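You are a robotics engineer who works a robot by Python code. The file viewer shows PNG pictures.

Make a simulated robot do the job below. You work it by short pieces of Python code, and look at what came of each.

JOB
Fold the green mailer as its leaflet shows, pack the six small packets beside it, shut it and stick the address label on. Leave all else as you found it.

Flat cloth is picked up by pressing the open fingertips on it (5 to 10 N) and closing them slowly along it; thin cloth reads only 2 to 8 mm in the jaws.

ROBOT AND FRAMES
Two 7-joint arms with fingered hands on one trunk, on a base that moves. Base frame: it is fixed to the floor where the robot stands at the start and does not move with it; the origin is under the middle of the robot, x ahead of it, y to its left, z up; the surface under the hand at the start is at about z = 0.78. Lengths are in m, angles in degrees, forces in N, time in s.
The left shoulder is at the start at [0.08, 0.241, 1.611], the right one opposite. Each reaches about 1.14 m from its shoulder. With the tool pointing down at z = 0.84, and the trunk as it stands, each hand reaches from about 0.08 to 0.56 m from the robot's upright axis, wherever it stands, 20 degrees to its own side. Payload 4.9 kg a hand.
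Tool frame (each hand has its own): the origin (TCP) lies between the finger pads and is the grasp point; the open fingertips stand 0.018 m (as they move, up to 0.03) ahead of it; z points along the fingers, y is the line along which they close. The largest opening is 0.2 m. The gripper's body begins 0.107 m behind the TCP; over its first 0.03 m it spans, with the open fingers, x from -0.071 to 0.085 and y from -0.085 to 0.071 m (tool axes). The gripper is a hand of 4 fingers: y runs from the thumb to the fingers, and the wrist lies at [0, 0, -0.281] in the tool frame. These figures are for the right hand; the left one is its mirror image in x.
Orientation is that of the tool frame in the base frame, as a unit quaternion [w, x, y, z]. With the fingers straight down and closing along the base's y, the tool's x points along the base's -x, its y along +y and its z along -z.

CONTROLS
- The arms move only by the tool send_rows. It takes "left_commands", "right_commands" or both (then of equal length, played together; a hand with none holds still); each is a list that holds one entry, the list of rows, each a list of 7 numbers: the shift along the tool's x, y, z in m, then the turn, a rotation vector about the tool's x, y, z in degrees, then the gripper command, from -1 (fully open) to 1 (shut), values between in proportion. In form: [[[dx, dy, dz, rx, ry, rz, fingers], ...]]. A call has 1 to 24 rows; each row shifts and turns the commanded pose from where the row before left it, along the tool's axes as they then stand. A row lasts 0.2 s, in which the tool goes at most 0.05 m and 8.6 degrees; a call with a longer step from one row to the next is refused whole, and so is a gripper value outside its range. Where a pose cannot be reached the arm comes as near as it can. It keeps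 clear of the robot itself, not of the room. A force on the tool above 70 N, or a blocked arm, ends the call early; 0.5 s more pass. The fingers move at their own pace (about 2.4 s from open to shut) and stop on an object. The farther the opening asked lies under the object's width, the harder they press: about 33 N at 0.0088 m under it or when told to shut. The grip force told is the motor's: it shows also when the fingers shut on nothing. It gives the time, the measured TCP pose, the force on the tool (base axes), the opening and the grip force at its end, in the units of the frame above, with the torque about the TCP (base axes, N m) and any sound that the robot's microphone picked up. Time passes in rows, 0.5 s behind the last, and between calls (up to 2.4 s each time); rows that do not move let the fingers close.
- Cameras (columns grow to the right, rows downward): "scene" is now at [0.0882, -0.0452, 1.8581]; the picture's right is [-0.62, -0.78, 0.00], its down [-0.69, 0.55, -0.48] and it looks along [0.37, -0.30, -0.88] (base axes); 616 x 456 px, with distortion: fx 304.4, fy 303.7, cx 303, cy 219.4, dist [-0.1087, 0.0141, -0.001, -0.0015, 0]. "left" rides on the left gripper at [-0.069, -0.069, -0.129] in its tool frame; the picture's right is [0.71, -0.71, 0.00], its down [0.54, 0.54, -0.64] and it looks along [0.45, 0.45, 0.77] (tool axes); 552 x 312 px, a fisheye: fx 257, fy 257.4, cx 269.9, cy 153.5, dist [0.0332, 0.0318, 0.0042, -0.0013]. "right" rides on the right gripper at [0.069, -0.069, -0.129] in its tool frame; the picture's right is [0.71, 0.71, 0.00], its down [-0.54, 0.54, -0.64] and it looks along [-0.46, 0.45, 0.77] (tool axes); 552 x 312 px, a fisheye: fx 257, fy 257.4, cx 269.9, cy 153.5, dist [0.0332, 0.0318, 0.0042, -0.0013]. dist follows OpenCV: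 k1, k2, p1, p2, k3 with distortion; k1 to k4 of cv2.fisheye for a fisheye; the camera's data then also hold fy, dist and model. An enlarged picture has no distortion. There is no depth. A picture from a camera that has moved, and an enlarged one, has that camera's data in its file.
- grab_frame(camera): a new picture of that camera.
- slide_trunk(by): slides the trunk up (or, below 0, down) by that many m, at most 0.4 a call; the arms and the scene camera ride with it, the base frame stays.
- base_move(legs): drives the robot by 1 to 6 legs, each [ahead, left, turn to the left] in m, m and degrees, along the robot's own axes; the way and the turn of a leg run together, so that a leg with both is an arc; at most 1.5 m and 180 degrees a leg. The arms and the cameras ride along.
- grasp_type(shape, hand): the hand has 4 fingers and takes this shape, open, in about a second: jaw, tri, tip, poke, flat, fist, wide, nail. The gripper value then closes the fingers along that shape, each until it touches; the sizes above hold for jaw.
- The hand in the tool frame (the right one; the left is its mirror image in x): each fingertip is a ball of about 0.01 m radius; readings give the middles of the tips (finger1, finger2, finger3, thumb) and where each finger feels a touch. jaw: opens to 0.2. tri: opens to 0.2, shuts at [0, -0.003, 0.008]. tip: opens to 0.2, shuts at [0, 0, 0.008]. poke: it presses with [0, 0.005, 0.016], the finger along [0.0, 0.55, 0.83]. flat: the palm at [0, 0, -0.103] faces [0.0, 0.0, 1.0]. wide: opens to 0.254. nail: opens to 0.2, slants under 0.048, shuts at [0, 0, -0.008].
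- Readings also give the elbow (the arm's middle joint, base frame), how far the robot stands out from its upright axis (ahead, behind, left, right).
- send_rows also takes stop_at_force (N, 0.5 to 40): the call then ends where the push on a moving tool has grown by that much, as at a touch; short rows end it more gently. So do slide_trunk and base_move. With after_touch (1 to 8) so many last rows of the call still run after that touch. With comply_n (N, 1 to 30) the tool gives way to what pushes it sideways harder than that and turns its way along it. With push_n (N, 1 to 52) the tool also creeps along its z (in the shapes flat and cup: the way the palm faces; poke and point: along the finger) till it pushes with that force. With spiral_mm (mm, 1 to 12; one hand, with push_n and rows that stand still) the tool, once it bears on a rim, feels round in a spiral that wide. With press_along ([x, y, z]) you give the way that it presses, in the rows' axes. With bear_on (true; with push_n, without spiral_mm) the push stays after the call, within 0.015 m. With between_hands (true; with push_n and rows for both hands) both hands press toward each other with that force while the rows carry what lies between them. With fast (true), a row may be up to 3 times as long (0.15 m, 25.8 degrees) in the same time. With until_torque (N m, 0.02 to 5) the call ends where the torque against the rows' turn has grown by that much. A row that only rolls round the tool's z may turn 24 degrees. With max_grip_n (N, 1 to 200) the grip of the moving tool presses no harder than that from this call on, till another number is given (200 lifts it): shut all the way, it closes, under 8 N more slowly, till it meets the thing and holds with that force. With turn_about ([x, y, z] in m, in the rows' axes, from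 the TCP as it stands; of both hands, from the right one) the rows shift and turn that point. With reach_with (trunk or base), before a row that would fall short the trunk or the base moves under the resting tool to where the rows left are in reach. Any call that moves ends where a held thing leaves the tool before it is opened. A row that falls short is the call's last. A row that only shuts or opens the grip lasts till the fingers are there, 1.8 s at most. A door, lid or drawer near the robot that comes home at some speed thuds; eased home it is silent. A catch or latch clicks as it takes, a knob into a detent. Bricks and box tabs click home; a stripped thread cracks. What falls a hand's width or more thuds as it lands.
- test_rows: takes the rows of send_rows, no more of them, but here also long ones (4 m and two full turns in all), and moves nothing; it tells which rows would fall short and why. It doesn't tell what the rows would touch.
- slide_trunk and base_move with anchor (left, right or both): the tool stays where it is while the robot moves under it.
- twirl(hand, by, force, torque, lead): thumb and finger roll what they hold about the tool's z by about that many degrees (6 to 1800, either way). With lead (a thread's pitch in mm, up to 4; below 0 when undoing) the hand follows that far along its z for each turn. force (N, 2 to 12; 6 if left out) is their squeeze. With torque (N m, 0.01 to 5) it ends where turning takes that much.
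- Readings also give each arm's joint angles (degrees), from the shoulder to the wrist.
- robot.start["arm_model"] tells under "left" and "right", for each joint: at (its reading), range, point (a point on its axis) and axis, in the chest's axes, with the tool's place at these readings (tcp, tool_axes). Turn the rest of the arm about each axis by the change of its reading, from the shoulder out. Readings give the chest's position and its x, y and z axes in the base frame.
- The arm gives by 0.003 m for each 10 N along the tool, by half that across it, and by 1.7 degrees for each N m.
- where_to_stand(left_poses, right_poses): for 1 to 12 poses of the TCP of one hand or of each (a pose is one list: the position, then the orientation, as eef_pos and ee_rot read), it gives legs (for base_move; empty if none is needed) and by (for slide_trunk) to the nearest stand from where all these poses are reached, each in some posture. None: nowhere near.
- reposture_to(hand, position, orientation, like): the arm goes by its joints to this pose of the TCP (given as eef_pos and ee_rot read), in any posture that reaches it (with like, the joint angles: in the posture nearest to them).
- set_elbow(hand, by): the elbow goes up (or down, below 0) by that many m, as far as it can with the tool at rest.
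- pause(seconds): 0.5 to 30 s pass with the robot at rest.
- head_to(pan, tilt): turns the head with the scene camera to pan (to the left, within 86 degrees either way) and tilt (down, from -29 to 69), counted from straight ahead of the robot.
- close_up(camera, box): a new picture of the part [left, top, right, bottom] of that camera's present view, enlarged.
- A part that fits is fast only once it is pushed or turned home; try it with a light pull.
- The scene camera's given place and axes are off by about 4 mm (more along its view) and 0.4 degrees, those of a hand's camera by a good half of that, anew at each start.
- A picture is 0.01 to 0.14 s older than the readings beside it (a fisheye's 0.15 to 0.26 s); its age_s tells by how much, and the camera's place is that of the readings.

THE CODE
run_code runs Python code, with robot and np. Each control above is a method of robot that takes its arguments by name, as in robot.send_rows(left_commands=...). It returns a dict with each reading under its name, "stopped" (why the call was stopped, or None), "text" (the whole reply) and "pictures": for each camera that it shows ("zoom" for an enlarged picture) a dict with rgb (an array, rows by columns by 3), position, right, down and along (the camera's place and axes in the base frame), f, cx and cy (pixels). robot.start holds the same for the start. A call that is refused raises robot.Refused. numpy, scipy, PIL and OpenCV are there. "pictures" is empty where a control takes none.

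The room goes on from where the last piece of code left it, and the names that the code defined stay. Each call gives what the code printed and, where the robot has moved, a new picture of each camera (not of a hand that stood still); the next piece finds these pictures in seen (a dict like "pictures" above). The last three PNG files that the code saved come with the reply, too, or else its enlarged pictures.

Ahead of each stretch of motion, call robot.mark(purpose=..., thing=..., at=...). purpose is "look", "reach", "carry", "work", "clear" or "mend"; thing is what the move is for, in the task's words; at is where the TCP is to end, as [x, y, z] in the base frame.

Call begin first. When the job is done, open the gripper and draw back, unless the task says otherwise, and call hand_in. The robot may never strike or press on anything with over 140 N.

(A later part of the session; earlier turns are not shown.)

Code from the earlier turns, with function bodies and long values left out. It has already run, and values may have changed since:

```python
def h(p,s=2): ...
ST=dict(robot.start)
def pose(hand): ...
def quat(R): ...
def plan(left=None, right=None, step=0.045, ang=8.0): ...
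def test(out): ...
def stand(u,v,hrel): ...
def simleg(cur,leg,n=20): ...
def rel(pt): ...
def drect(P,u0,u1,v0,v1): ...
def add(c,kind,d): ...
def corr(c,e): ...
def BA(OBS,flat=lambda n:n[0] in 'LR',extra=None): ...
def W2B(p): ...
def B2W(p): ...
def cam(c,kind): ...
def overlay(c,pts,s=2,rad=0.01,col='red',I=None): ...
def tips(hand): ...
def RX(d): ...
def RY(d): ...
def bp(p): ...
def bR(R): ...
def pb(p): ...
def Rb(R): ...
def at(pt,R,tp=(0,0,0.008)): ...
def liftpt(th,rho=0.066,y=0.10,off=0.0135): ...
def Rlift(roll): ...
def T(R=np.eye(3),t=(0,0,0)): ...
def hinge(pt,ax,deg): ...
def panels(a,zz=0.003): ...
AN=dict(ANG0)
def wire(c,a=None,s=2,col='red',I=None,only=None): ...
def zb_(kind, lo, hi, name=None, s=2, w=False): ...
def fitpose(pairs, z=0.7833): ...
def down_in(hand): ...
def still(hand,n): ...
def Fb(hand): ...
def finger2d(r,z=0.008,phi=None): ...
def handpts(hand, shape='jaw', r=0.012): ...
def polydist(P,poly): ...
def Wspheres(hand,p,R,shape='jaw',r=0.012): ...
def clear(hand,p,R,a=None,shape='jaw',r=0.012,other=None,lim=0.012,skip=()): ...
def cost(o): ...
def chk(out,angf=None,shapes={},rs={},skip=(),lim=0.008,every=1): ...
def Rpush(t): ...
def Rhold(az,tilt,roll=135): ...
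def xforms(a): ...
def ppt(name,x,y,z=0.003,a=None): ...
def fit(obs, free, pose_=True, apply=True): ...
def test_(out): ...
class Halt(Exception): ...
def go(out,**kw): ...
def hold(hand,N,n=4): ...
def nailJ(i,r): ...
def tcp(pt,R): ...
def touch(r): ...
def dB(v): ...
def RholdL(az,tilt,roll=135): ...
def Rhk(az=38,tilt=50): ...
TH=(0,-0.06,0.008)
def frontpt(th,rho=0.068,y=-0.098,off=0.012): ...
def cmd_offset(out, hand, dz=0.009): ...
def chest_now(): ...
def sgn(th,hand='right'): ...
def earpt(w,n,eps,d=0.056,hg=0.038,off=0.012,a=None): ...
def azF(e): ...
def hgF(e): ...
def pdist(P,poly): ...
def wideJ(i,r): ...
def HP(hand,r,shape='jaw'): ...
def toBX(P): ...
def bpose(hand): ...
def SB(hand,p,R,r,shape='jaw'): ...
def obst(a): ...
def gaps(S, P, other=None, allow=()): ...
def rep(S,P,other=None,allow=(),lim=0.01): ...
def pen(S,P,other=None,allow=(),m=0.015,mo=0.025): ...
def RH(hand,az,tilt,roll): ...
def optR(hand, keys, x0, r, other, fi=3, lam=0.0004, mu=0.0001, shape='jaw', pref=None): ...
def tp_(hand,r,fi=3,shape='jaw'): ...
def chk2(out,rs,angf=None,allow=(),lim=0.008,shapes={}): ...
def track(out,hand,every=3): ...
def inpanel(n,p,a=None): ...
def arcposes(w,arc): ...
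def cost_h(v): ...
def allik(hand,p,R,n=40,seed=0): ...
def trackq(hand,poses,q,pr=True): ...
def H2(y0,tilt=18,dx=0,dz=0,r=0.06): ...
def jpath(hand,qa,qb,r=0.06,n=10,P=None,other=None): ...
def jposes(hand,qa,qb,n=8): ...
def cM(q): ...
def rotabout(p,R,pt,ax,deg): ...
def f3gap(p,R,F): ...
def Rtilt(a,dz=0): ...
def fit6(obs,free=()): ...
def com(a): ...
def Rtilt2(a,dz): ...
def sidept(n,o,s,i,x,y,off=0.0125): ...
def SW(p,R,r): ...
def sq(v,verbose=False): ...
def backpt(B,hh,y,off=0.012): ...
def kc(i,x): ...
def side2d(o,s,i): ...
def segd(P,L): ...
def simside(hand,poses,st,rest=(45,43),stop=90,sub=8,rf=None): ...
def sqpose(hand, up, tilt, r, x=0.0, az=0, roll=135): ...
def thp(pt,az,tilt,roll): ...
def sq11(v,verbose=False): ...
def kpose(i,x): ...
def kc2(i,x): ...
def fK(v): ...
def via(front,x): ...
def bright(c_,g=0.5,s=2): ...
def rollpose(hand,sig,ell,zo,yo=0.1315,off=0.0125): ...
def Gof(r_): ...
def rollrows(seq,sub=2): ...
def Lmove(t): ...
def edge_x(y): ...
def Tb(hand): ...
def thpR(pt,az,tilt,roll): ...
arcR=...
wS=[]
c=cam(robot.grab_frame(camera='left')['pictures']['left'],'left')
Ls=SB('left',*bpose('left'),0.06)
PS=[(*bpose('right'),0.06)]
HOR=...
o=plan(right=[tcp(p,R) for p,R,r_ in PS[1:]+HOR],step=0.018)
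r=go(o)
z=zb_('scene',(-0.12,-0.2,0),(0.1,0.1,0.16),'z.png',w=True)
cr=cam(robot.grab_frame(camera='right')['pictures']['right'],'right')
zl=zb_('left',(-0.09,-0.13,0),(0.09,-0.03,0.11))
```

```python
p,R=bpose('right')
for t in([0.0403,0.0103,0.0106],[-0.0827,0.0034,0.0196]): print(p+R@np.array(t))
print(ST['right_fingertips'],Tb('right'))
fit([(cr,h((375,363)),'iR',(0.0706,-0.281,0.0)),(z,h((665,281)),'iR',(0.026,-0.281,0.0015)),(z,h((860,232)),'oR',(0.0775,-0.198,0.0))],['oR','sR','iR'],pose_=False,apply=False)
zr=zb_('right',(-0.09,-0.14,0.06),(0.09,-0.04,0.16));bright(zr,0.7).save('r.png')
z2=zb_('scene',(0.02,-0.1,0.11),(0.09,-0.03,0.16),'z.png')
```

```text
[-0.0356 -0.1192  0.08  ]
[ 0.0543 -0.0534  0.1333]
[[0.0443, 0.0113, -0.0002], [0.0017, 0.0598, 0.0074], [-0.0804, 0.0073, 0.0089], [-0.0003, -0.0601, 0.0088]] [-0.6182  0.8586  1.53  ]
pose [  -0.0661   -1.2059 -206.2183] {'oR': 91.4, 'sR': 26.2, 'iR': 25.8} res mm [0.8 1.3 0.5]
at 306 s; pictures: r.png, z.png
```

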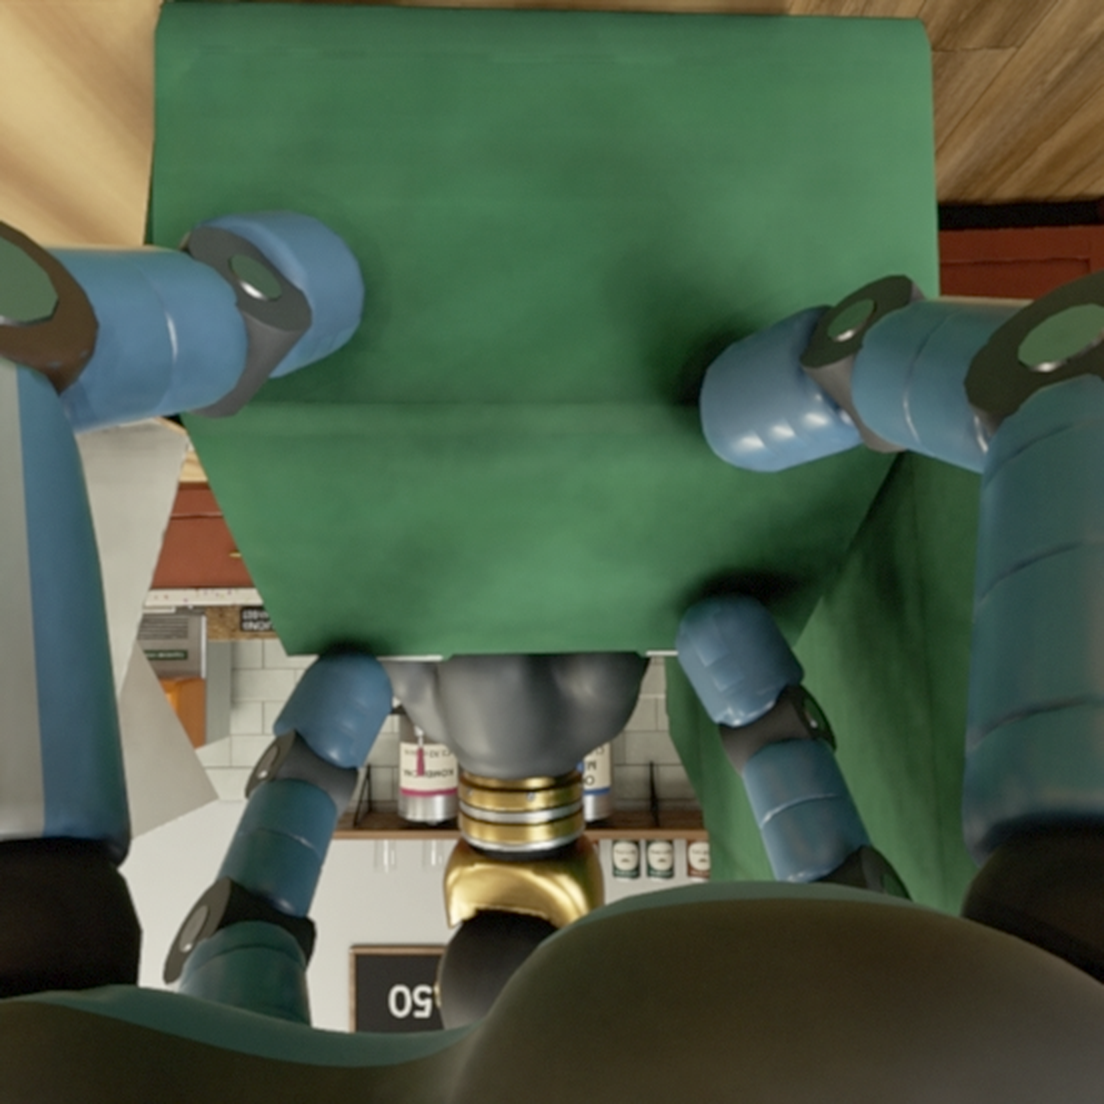

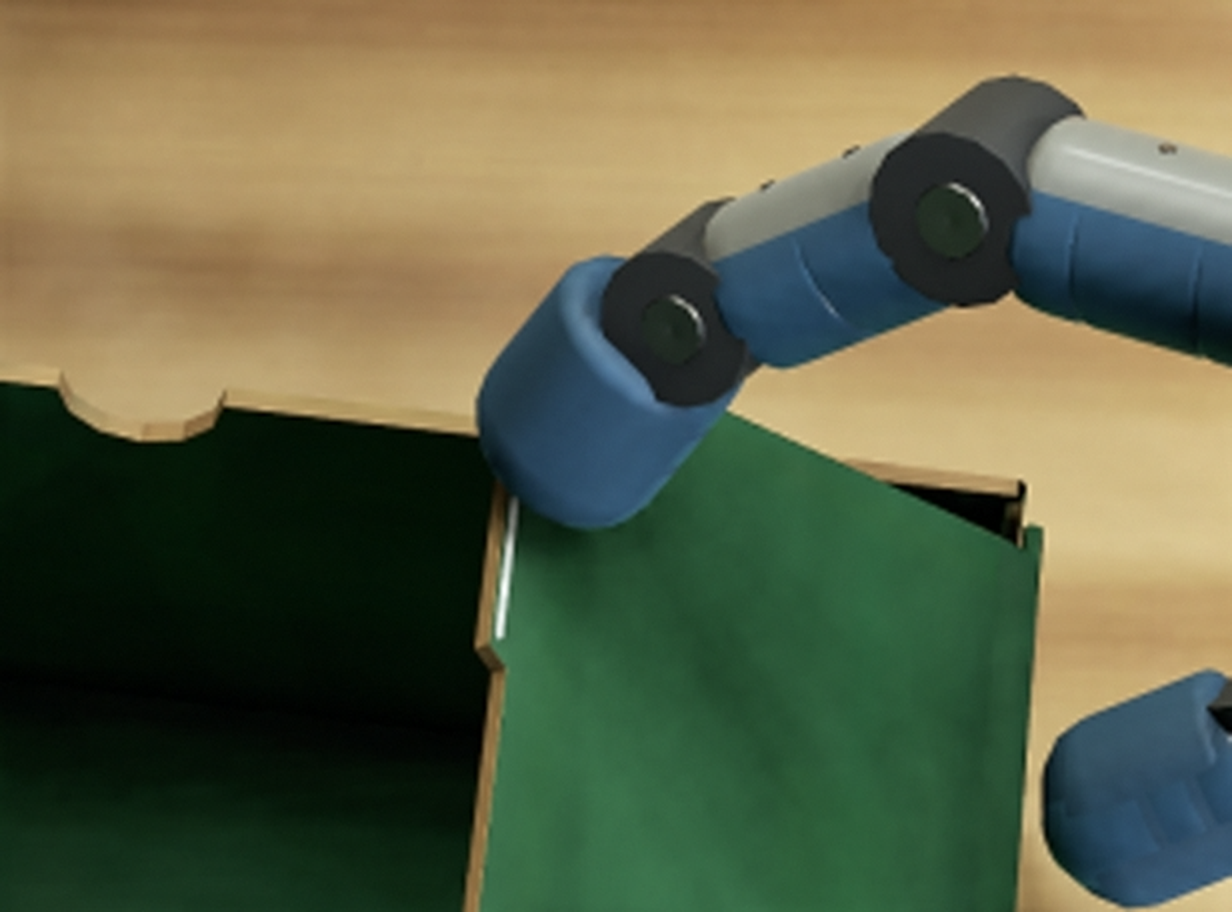

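```python
def setcmd(hand,p,R):
    ST[hand+'_eef_pos']=list(map(float,p));ST[hand+'_ee_rot']=list(map(float,quat(R)))
print(quat(pose('right')[1]),ST['right_ee_rot'])
AN.update(sR=26,iR=26)
A1=sqpose('right',(0.088,0.139),52,0.06,x=0.002);B1=sqpose('right',(0.099,0.129),62,0.06,x=0.002)
setcmd('right',*o['right'][-1][:2])
o=plan(right=[tcp(*A1[:2]),tcp(*B1[:2])],step=0.012,ang=4);track(o,'right')
robot.mark(purpose='mend',thing='right inner wall of the mailer (finger caught on its tab)',at=o['right'][-1][0].tolist())
r=go(o)
print(pb(tips('left')).round(4),pb(tips('right')).round(4),Fb('left'),Fb('right'),touch(r))
z=zb_('scene',(-0.12,-0.2,0),(0.1,0.1,0.16),'z.png',w=True)
cr=cam(robot.grab_frame(camera='right')['pictures']['right'],'right');wire(cr,I=bright(cr,0.7)).save('r.png')
```

```text
[0.33202506883908184, 0.9030681842219603, 0.14601102424851184, -0.23001736696683378] [0.332, 0.903, 0.146, -0.23]
0 [  64.   68. -138.  110.   97.  -15. -104.] err 0.0 0.0 elbow [-0.12 -0.64  0.52]
3 [  75.   61. -134.  108.  107.  -25. -122.] err 0.0 0.0 elbow [-0.19 -0.66  0.47]
5 [  83.   53. -132.  102.  115.  -35. -137.] err 0.0 0.0 elbow [-0.25 -0.64  0.42]
right err mm [-2.6 -0.9  0.7] deg 0.15
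right p [ 0.7973 -0.5788  0.876 ] F [-0.2, 1.1, -0.5] T [-0.01, 0.03, 0.0] w 0.1005 0.0 q [83.0, 54.0, -132.9, 103.3, 115.0, -33.6, -136.5] el [1.2599, -0.2352, 1.2013]
  > left_touch: [-, [-0.0009, 0.0588, 0.0189], [0.0591, -0.0063, 0.0187], -]
  > right_touch: [-, -, [-0.0633, -0.005, 0.0201], -]
[[-0.0389  0.1415  0.0108]
 [-0.0399  0.0572  0.0136]
 [ 0.0454  0.0578  0.0138]
 [ 0.0445  0.1421  0.0106]] [[-0.0377 -0.136   0.0555]
 [-0.0386 -0.0965  0.1292]
 [ 0.0484 -0.0964  0.1315]
 [ 0.046  -0.136   0.0553]] [-2.0942  2.1597 21.8   ] [ 0.7036 -0.8689 -0.5   ] ['left_touch: [-, [-0.0009, 0.0588, 0.0189], [0.0591, -0.0063, 0.0187], -]', 'right_touch: [-, -, [-0.0633, -0.005, 0.0201], -]']
at 308 s; pictures: scene, right, z.png, r.png
```

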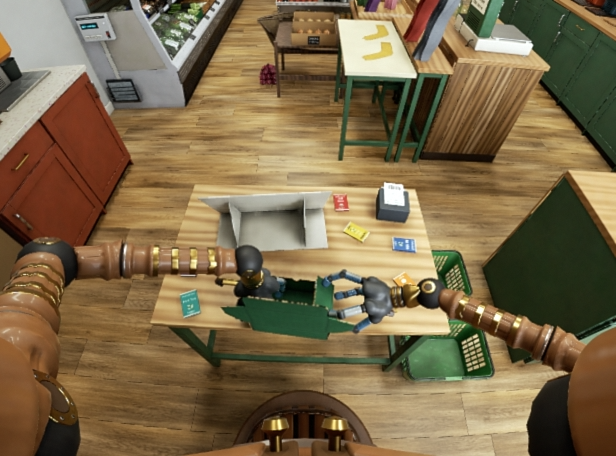

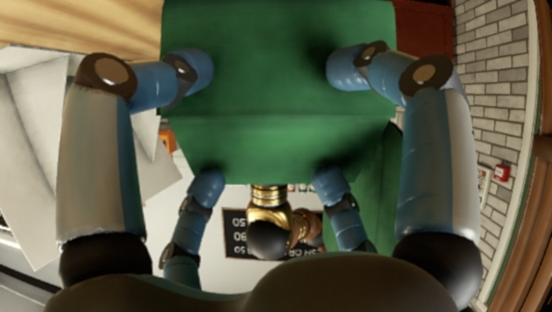

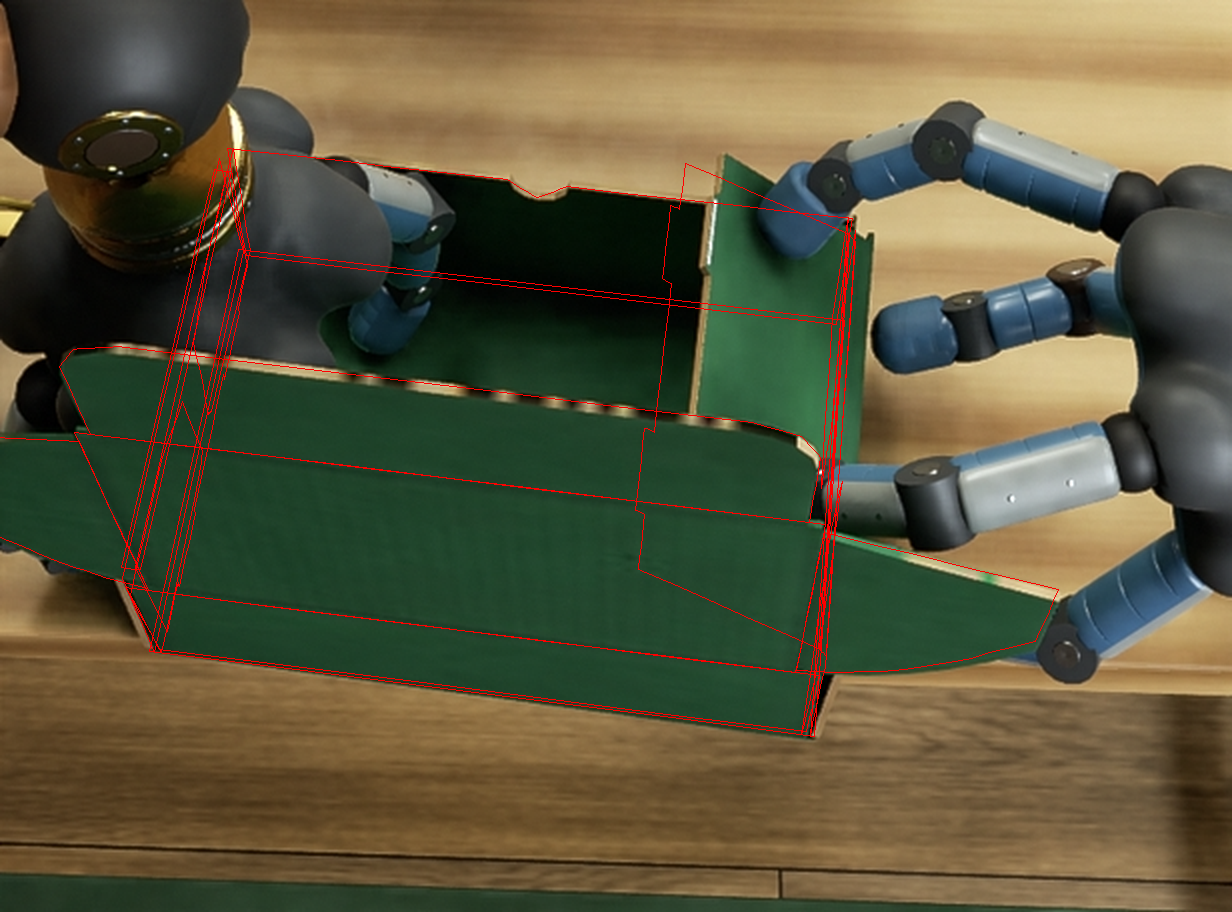

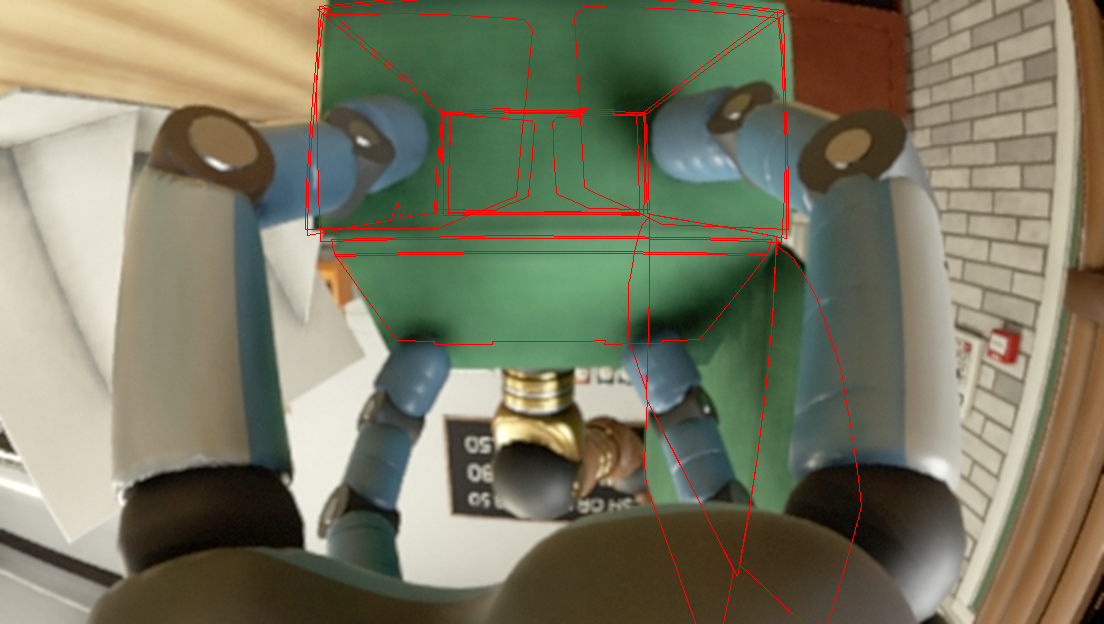

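```python
def about_low(zo,tl,r_=0.06,yo=0.1305):
    s=r_*np.sqrt(2);return sqpose('right',(yo-s*np.cos(np.radians(tl)),zo+s*np.sin(np.radians(tl))),tl,r_,x=0.0)
ROR=[about_low(0.049,61),about_low(0.047,55),about_low(0.046,48)]
for sig,ell,zo in[(86,0.044,0.046),(98,0.044,0.046),(110,0.044,0.046),(122,0.044,0.046),(134,0.044,0.046)]:
    (p,R,r_),tl=rollpose('right',sig,ell,zo);ROR.append((p,R,min(r_,0.06)));S=SB('right',p,R,round(r_,3))
    print(sig,round(tl),round(r_,4),S[[33,69],:3].round(3).tolist(),rep(S,obst(dict(AN,sR=sig/2,iR=sig/2)),SB('left',*bpose('left'),0.06),[(n,i) for n in('iR','oR','eFR','eBR') for i in range(4)],0.012))
cur=(*bpose('right'),0.06)
o={'right':rollrows([cur]+ROR[:4],2)};track(o,'right')
robot.mark(purpose='work',thing='right inner wall of the mailer',at=tcp(*ROR[-1][:2])[0].tolist())
r=go(o,stop_at_force=14)
print(pb(tips('left')).round(4),pb(tips('right')).round(4),Fb('left'),Fb('right'),touch(r))
AN.update(sR=43,iR=43)
z=zb_('scene',(-0.12,-0.2,0),(0.1,0.1,0.16),'z.png',w=True)
cr=cam(robot.grab_frame(camera='right')['pictures']['right'],'right');wire(cr,I=bright(cr,0.7)).save('r.png')
```

```text
86 42 0.0579 [[-0.041, -0.071, 0.101], [0.041, -0.132, 0.046]] {'lid': (8, 'f2')}
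98 36 0.0551 [[-0.039, -0.068, 0.092], [0.039, -0.131, 0.046]] {'lid': (9, 'f2')}
110 29 0.0517 [[-0.037, -0.068, 0.081], [0.037, -0.132, 0.046]] {'lid': (10, 'f2')}
122 22 0.0478 [[-0.034, -0.069, 0.071], [0.034, -0.132, 0.046]] {'lid': (12, 'f2')}
134 15 0.0434 [[-0.03, -0.072, 0.062], [0.03, -0.131, 0.046]] {'eBR': (11, 'f1'), 'oR': (12, 'f1')}
0 [  82.   54. -133.  103.  115.  -33. -136.] err 0.0 0.0 elbow [-0.24 -0.64  0.42]
3 [  74.   60. -135.  106.  107.  -24. -122.] err 0.0 0.0 elbow [-0.18 -0.65  0.46]
6 [  65.   66. -136.  111.   78.  -21.  -86.] err 0.0 0.0 elbow [-0.12 -0.64  0.5 ]
7 [  65.   65. -135.  112.   71.  -25.  -80.] err 0.0 0.0 elbow [-0.12 -0.63  0.49]
right err mm [ 2.4 -1.9  0.3] deg 0.64
right p [ 0.7948 -0.5977  0.8598] F [2.1, 3.3, 2.5] T [0.07, -0.04, -0.02] w 0.091 3.7 q [62.5, 67.2, -136.3, 112.5, 68.2, -22.1, -74.7] el [1.1328, -0.1821, 1.2862]
  > left_touch: [-, [-0.0024, 0.0602, 0.0193], [0.0603, -0.0041, 0.0186], -]
  > right_touch: [[0.0544, 0.0047, 0.0196], [0.0044, 0.0502, 0.018], [-0.051, -0.005, 0.0196], [-0.0046, -0.0546, 0.0163]]
[[-0.0389  0.1416  0.0106]
 [-0.04    0.0572  0.0128]
 [ 0.0454  0.0579  0.014 ]
 [ 0.0445  0.1422  0.0113]] [[-0.0402 -0.1308  0.0494]
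 [-0.0394 -0.0751  0.099 ]
 [ 0.0332 -0.074   0.0997]
 [ 0.0344 -0.1288  0.0487]] [-0.699   3.1514 20.5   ] [-0.2576 -3.903   2.5   ] ['left_touch: [-, [-0.0024, 0.0602, 0.0193], [0.0603, -0.0041, 0.0186], -]', 'right_touch: [[0.0544, 0.0047, 0.0196], [0.0044, 0.0502, 0.018], [-0.051, -0.005, 0.0196], [-0.0046, -0.0546, 0.0163]]']
at 310 s; pictures: scene, right, z.png, r.png
```

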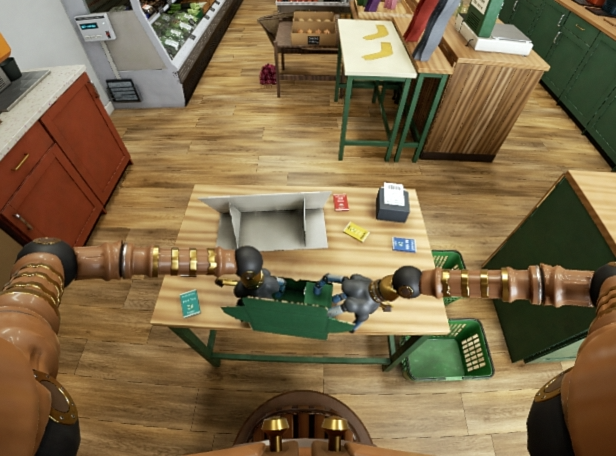

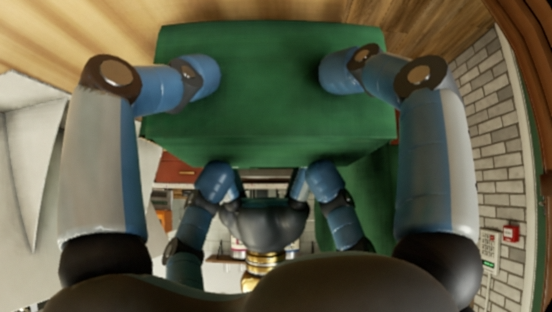

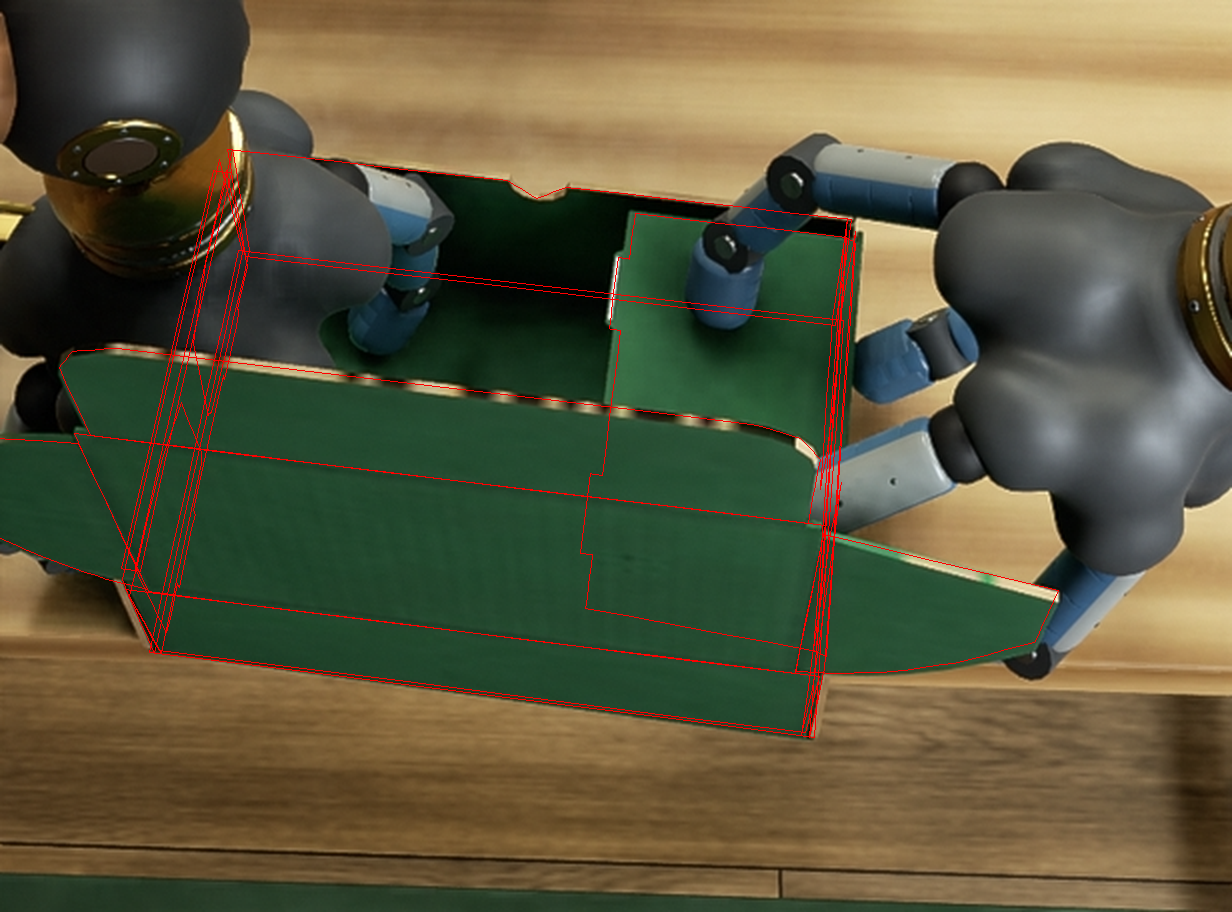

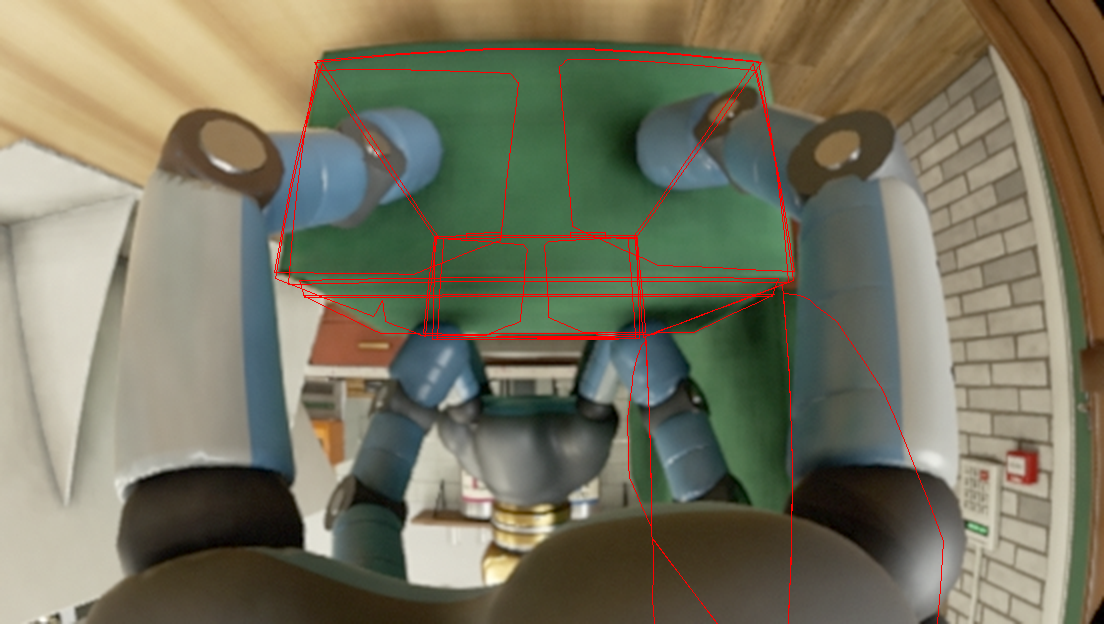

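```python
setcmd('right',*o['right'][-1][:2])
o={'right':rollrows(ROR[3:],2)};print([round(w[2],3) for w in o['right']]);track(o,'right')
r=go(o,stop_at_force=16,max_grip_n=30)
print(pb(tips('left')).round(4),pb(tips('right')).round(4),Fb('left'),Fb('right'),touch(r))
AN.update(sR=67,iR=67)
z=zb_('scene',(-0.12,-0.2,0),(0.1,0.1,0.16),'z.png',w=True)
cr=cam(robot.grab_frame(camera='right')['pictures']['right'],'right');wire(cr,I=bright(cr,0.7)).save('r.png')
zl=zb_('left',(-0.09,-0.13,0),(0.09,-0.03,0.08));wire(zl,I=bright(zl),only=['eBR','eFR','iR','base']).save('l.png')
```

```text
[0.07, 0.098, 0.132, 0.166, 0.205, 0.244, 0.288, 0.331]
0 [  63.   66. -135.  113.   64.  -27.  -70.] err 0.0 0.0 elbow [-0.11 -0.63  0.5 ]
3 [  59.   64. -131.  115.   54.  -41.  -59.] err 0.0 0.0 elbow [-0.09 -0.61  0.49]
6 [  53.   63. -128.  115.   50.  -53.  -51.] err 0.0 0.0 elbow [-0.06 -0.57  0.48]
7 [  50.   63. -127.  114.   49.  -57.  -48.] err 0.0 0.0 elbow [-0.05 -0.56  0.48]
right err mm [-1.8 -2.2  1.1] deg 0.48
right p [ 0.7891 -0.6007  0.8429] F [0.1, -1.1, 2.8] T [-0.1, -0.01, -0.02] w 0.0804 5.7 q [50.6, 62.8, -127.1, 115.1, 48.7, -57.6, -48.1] el [1.0556, -0.2182, 1.2596]
  > left_touch: [-, [-0.0032, 0.06, 0.0189], [0.0602, -0.0047, 0.0195], -]
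  > right_touch: [-, [0.005, 0.0427, 0.0165], [-0.0421, -0.0053, 0.0185], -]
[[-0.0388  0.1419  0.0107]
 [-0.04    0.0576  0.0133]
 [ 0.0453  0.0581  0.0139]
 [ 0.0446  0.1423  0.0108]] [[-0.0319 -0.1296  0.049 ]
 [-0.0301 -0.069   0.0655]
 [ 0.0299 -0.0695  0.0653]
 [ 0.034  -0.1317  0.048 ]] [-0.8892  2.2493 19.4   ] [-0.6159  0.9169  2.8   ] ['left_touch: [-, [-0.0032, 0.06, 0.0189], [0.0602, -0.0047, 0.0195], -]', 'right_touch: [-, [0.005, 0.0427, 0.0165], [-0.0421, -0.0053, 0.0185], -]']
at 314 s; pictures: scene, right, z.png, r.png, l.png
```

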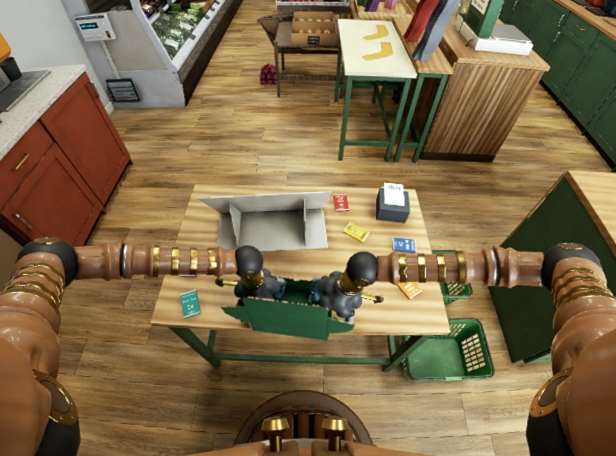

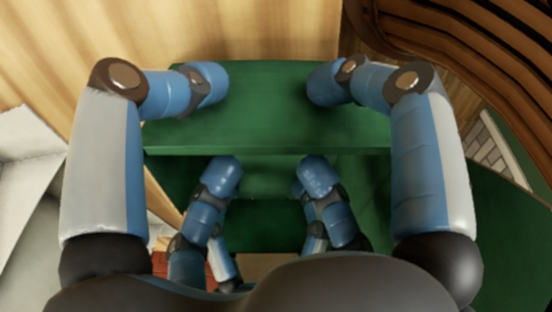

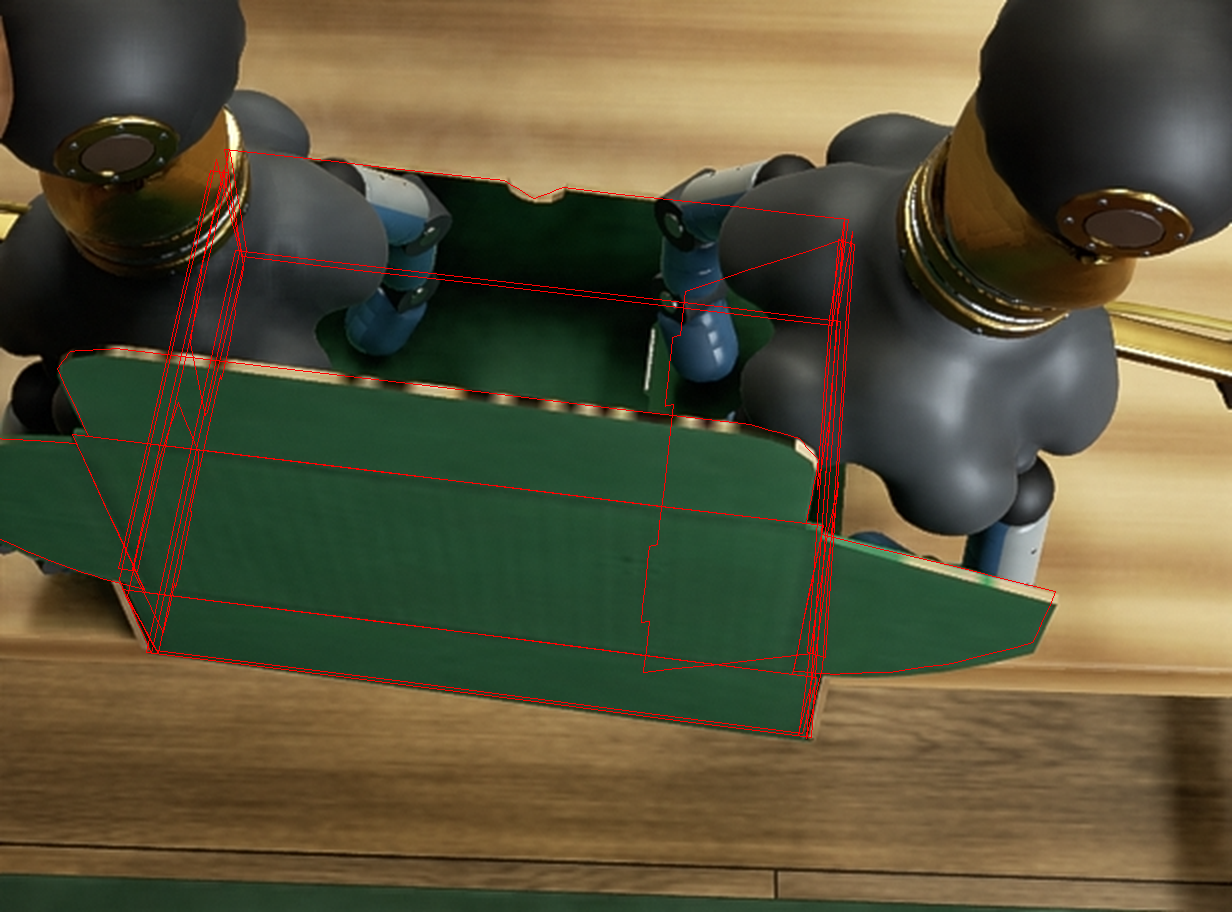

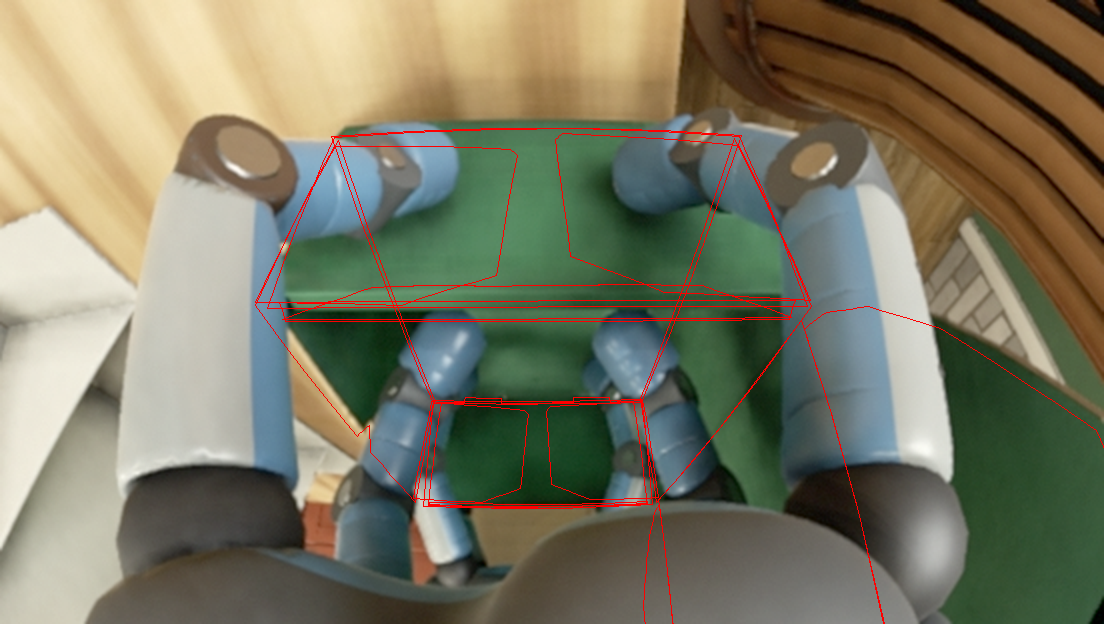

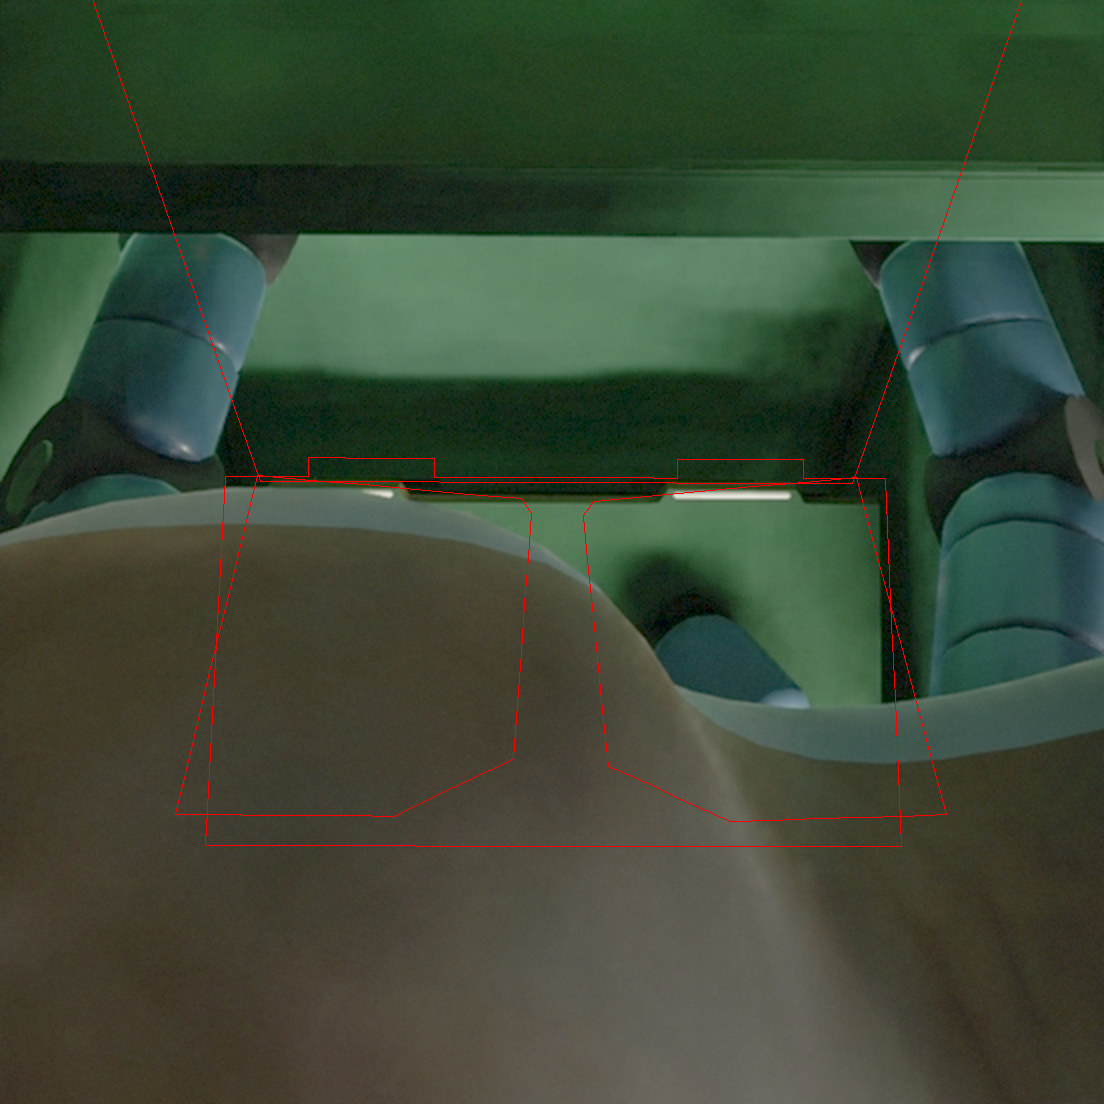

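```python
setcmd('right',*o['right'][-1][:2])
r0=ROR[-1][2]
seq=[ROR[-1],sqpose('right',(0.075,0.053),12,r0),sqpose('right',(0.080,0.043),7,r0),sqpose('right',(0.0835,0.033),2,0.0465),sqpose('right',(0.0835,0.029),0,0.0465)]
for p,R,r_ in seq[1:]: print(rep(SB('right',p,R,round(r_,3)),obst(AN),SB('left',*bpose('left'),0.06),[(n,i) for n in('iR','oR','eFR','eBR') for i in range(4)],0.014))
o={'right':rollrows(seq[:4],2)+rollrows(seq[3:],1)};print([round(w[2],3) for w in o['right']]);track(o,'right')
r=go(o,stop_at_force=18,max_grip_n=200)
print(pb(tips('left')).round(4),pb(tips('right')).round(4),Fb('left'),Fb('right'),touch(r))
AN.update(sR=81,iR=81)
z=zb_('scene',(-0.12,-0.2,0),(0.1,0.1,0.16),'z.png',w=True)
cr=cam(robot.grab_frame(camera='right')['pictures']['right'],'right');wire(cr,I=bright(cr,0.7)).save('r.png')
zl=zb_('left',(-0.09,-0.13,0),(0.09,-0.03,0.08));wire(zl,I=bright(zl),only=['eBR','eFR','iR','base']).save('l.png')
```

```text
{'lid': (13, 'f2'), 'eBR': (14, 'f1'), 'oR': (14, 'f1'), 'iR': (10, 'f3')}
{'lid': (13, 'f2'), 'iR': (1, 'f2')}
{'B': (13, 'f2'), 'lid': (12, 'f2'), 'iR': (-8, 'f3')}
{'B': (12, 'f2'), 'lid': (11, 'f2'), 'iR': (-10, 'f3')}
[0.331, 0.331, 0.331, 0.331, 0.301, 0.27, 0.27]
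0 [  50.   63. -127.  114.   49.  -59.  -48.] err 0.0 0.0 elbow [-0.05 -0.55  0.48]
3 [  45.   62. -126.  112.   49.  -64.  -45.] err 0.0 0.0 elbow [-0.03 -0.53  0.48]
6 [  40.   62. -126.  109.   50.  -71.  -43.] err 0.0 0.0 elbow [-0.01 -0.5   0.48]
right err mm [-0.5 -1.   0.6] deg 0.36
right p [ 0.7964 -0.5886  0.8176] F [-0.1, -2.0, -0.1] T [-0.02, 0.02, 0.04] w 0.0766 10.1 q [39.8, 61.8, -125.5, 110.0, 49.1, -71.5, -41.8] el [0.992, -0.2605, 1.2559]
  > left_touch: [[-0.0605, -0.0062, 0.019], [-0.0024, 0.0599, 0.0193], [0.0623, -0.0053, 0.0192], -]
  > right_touch: [-, [0.0055, 0.0375, 0.0141], [-0.0367, -0.0046, 0.0124], -]
[[-0.0386  0.1418  0.0107]
 [-0.0401  0.0575  0.0133]
 [ 0.0464  0.0578  0.0138]
 [ 0.0448  0.142   0.0108]] [[-0.0286 -0.1447  0.0335]
 [-0.0282 -0.0848  0.032 ]
 [ 0.0277 -0.0858  0.0317]
 [ 0.0313 -0.146   0.0318]] [-0.7267  0.2862 20.5   ] [-0.8726  1.8024 -0.1   ] ['left_touch: [[-0.0605, -0.0062, 0.019], [-0.0024, 0.0599, 0.0193], [0.0623, -0.0053, 0.0192], -]', 'right_touch: [-, [0.0055, 0.0375, 0.0141], [-0.0367, -0.0046, 0.0124], -]']
at 318 s; pictures: scene, right, z.png, r.png, l.png
```

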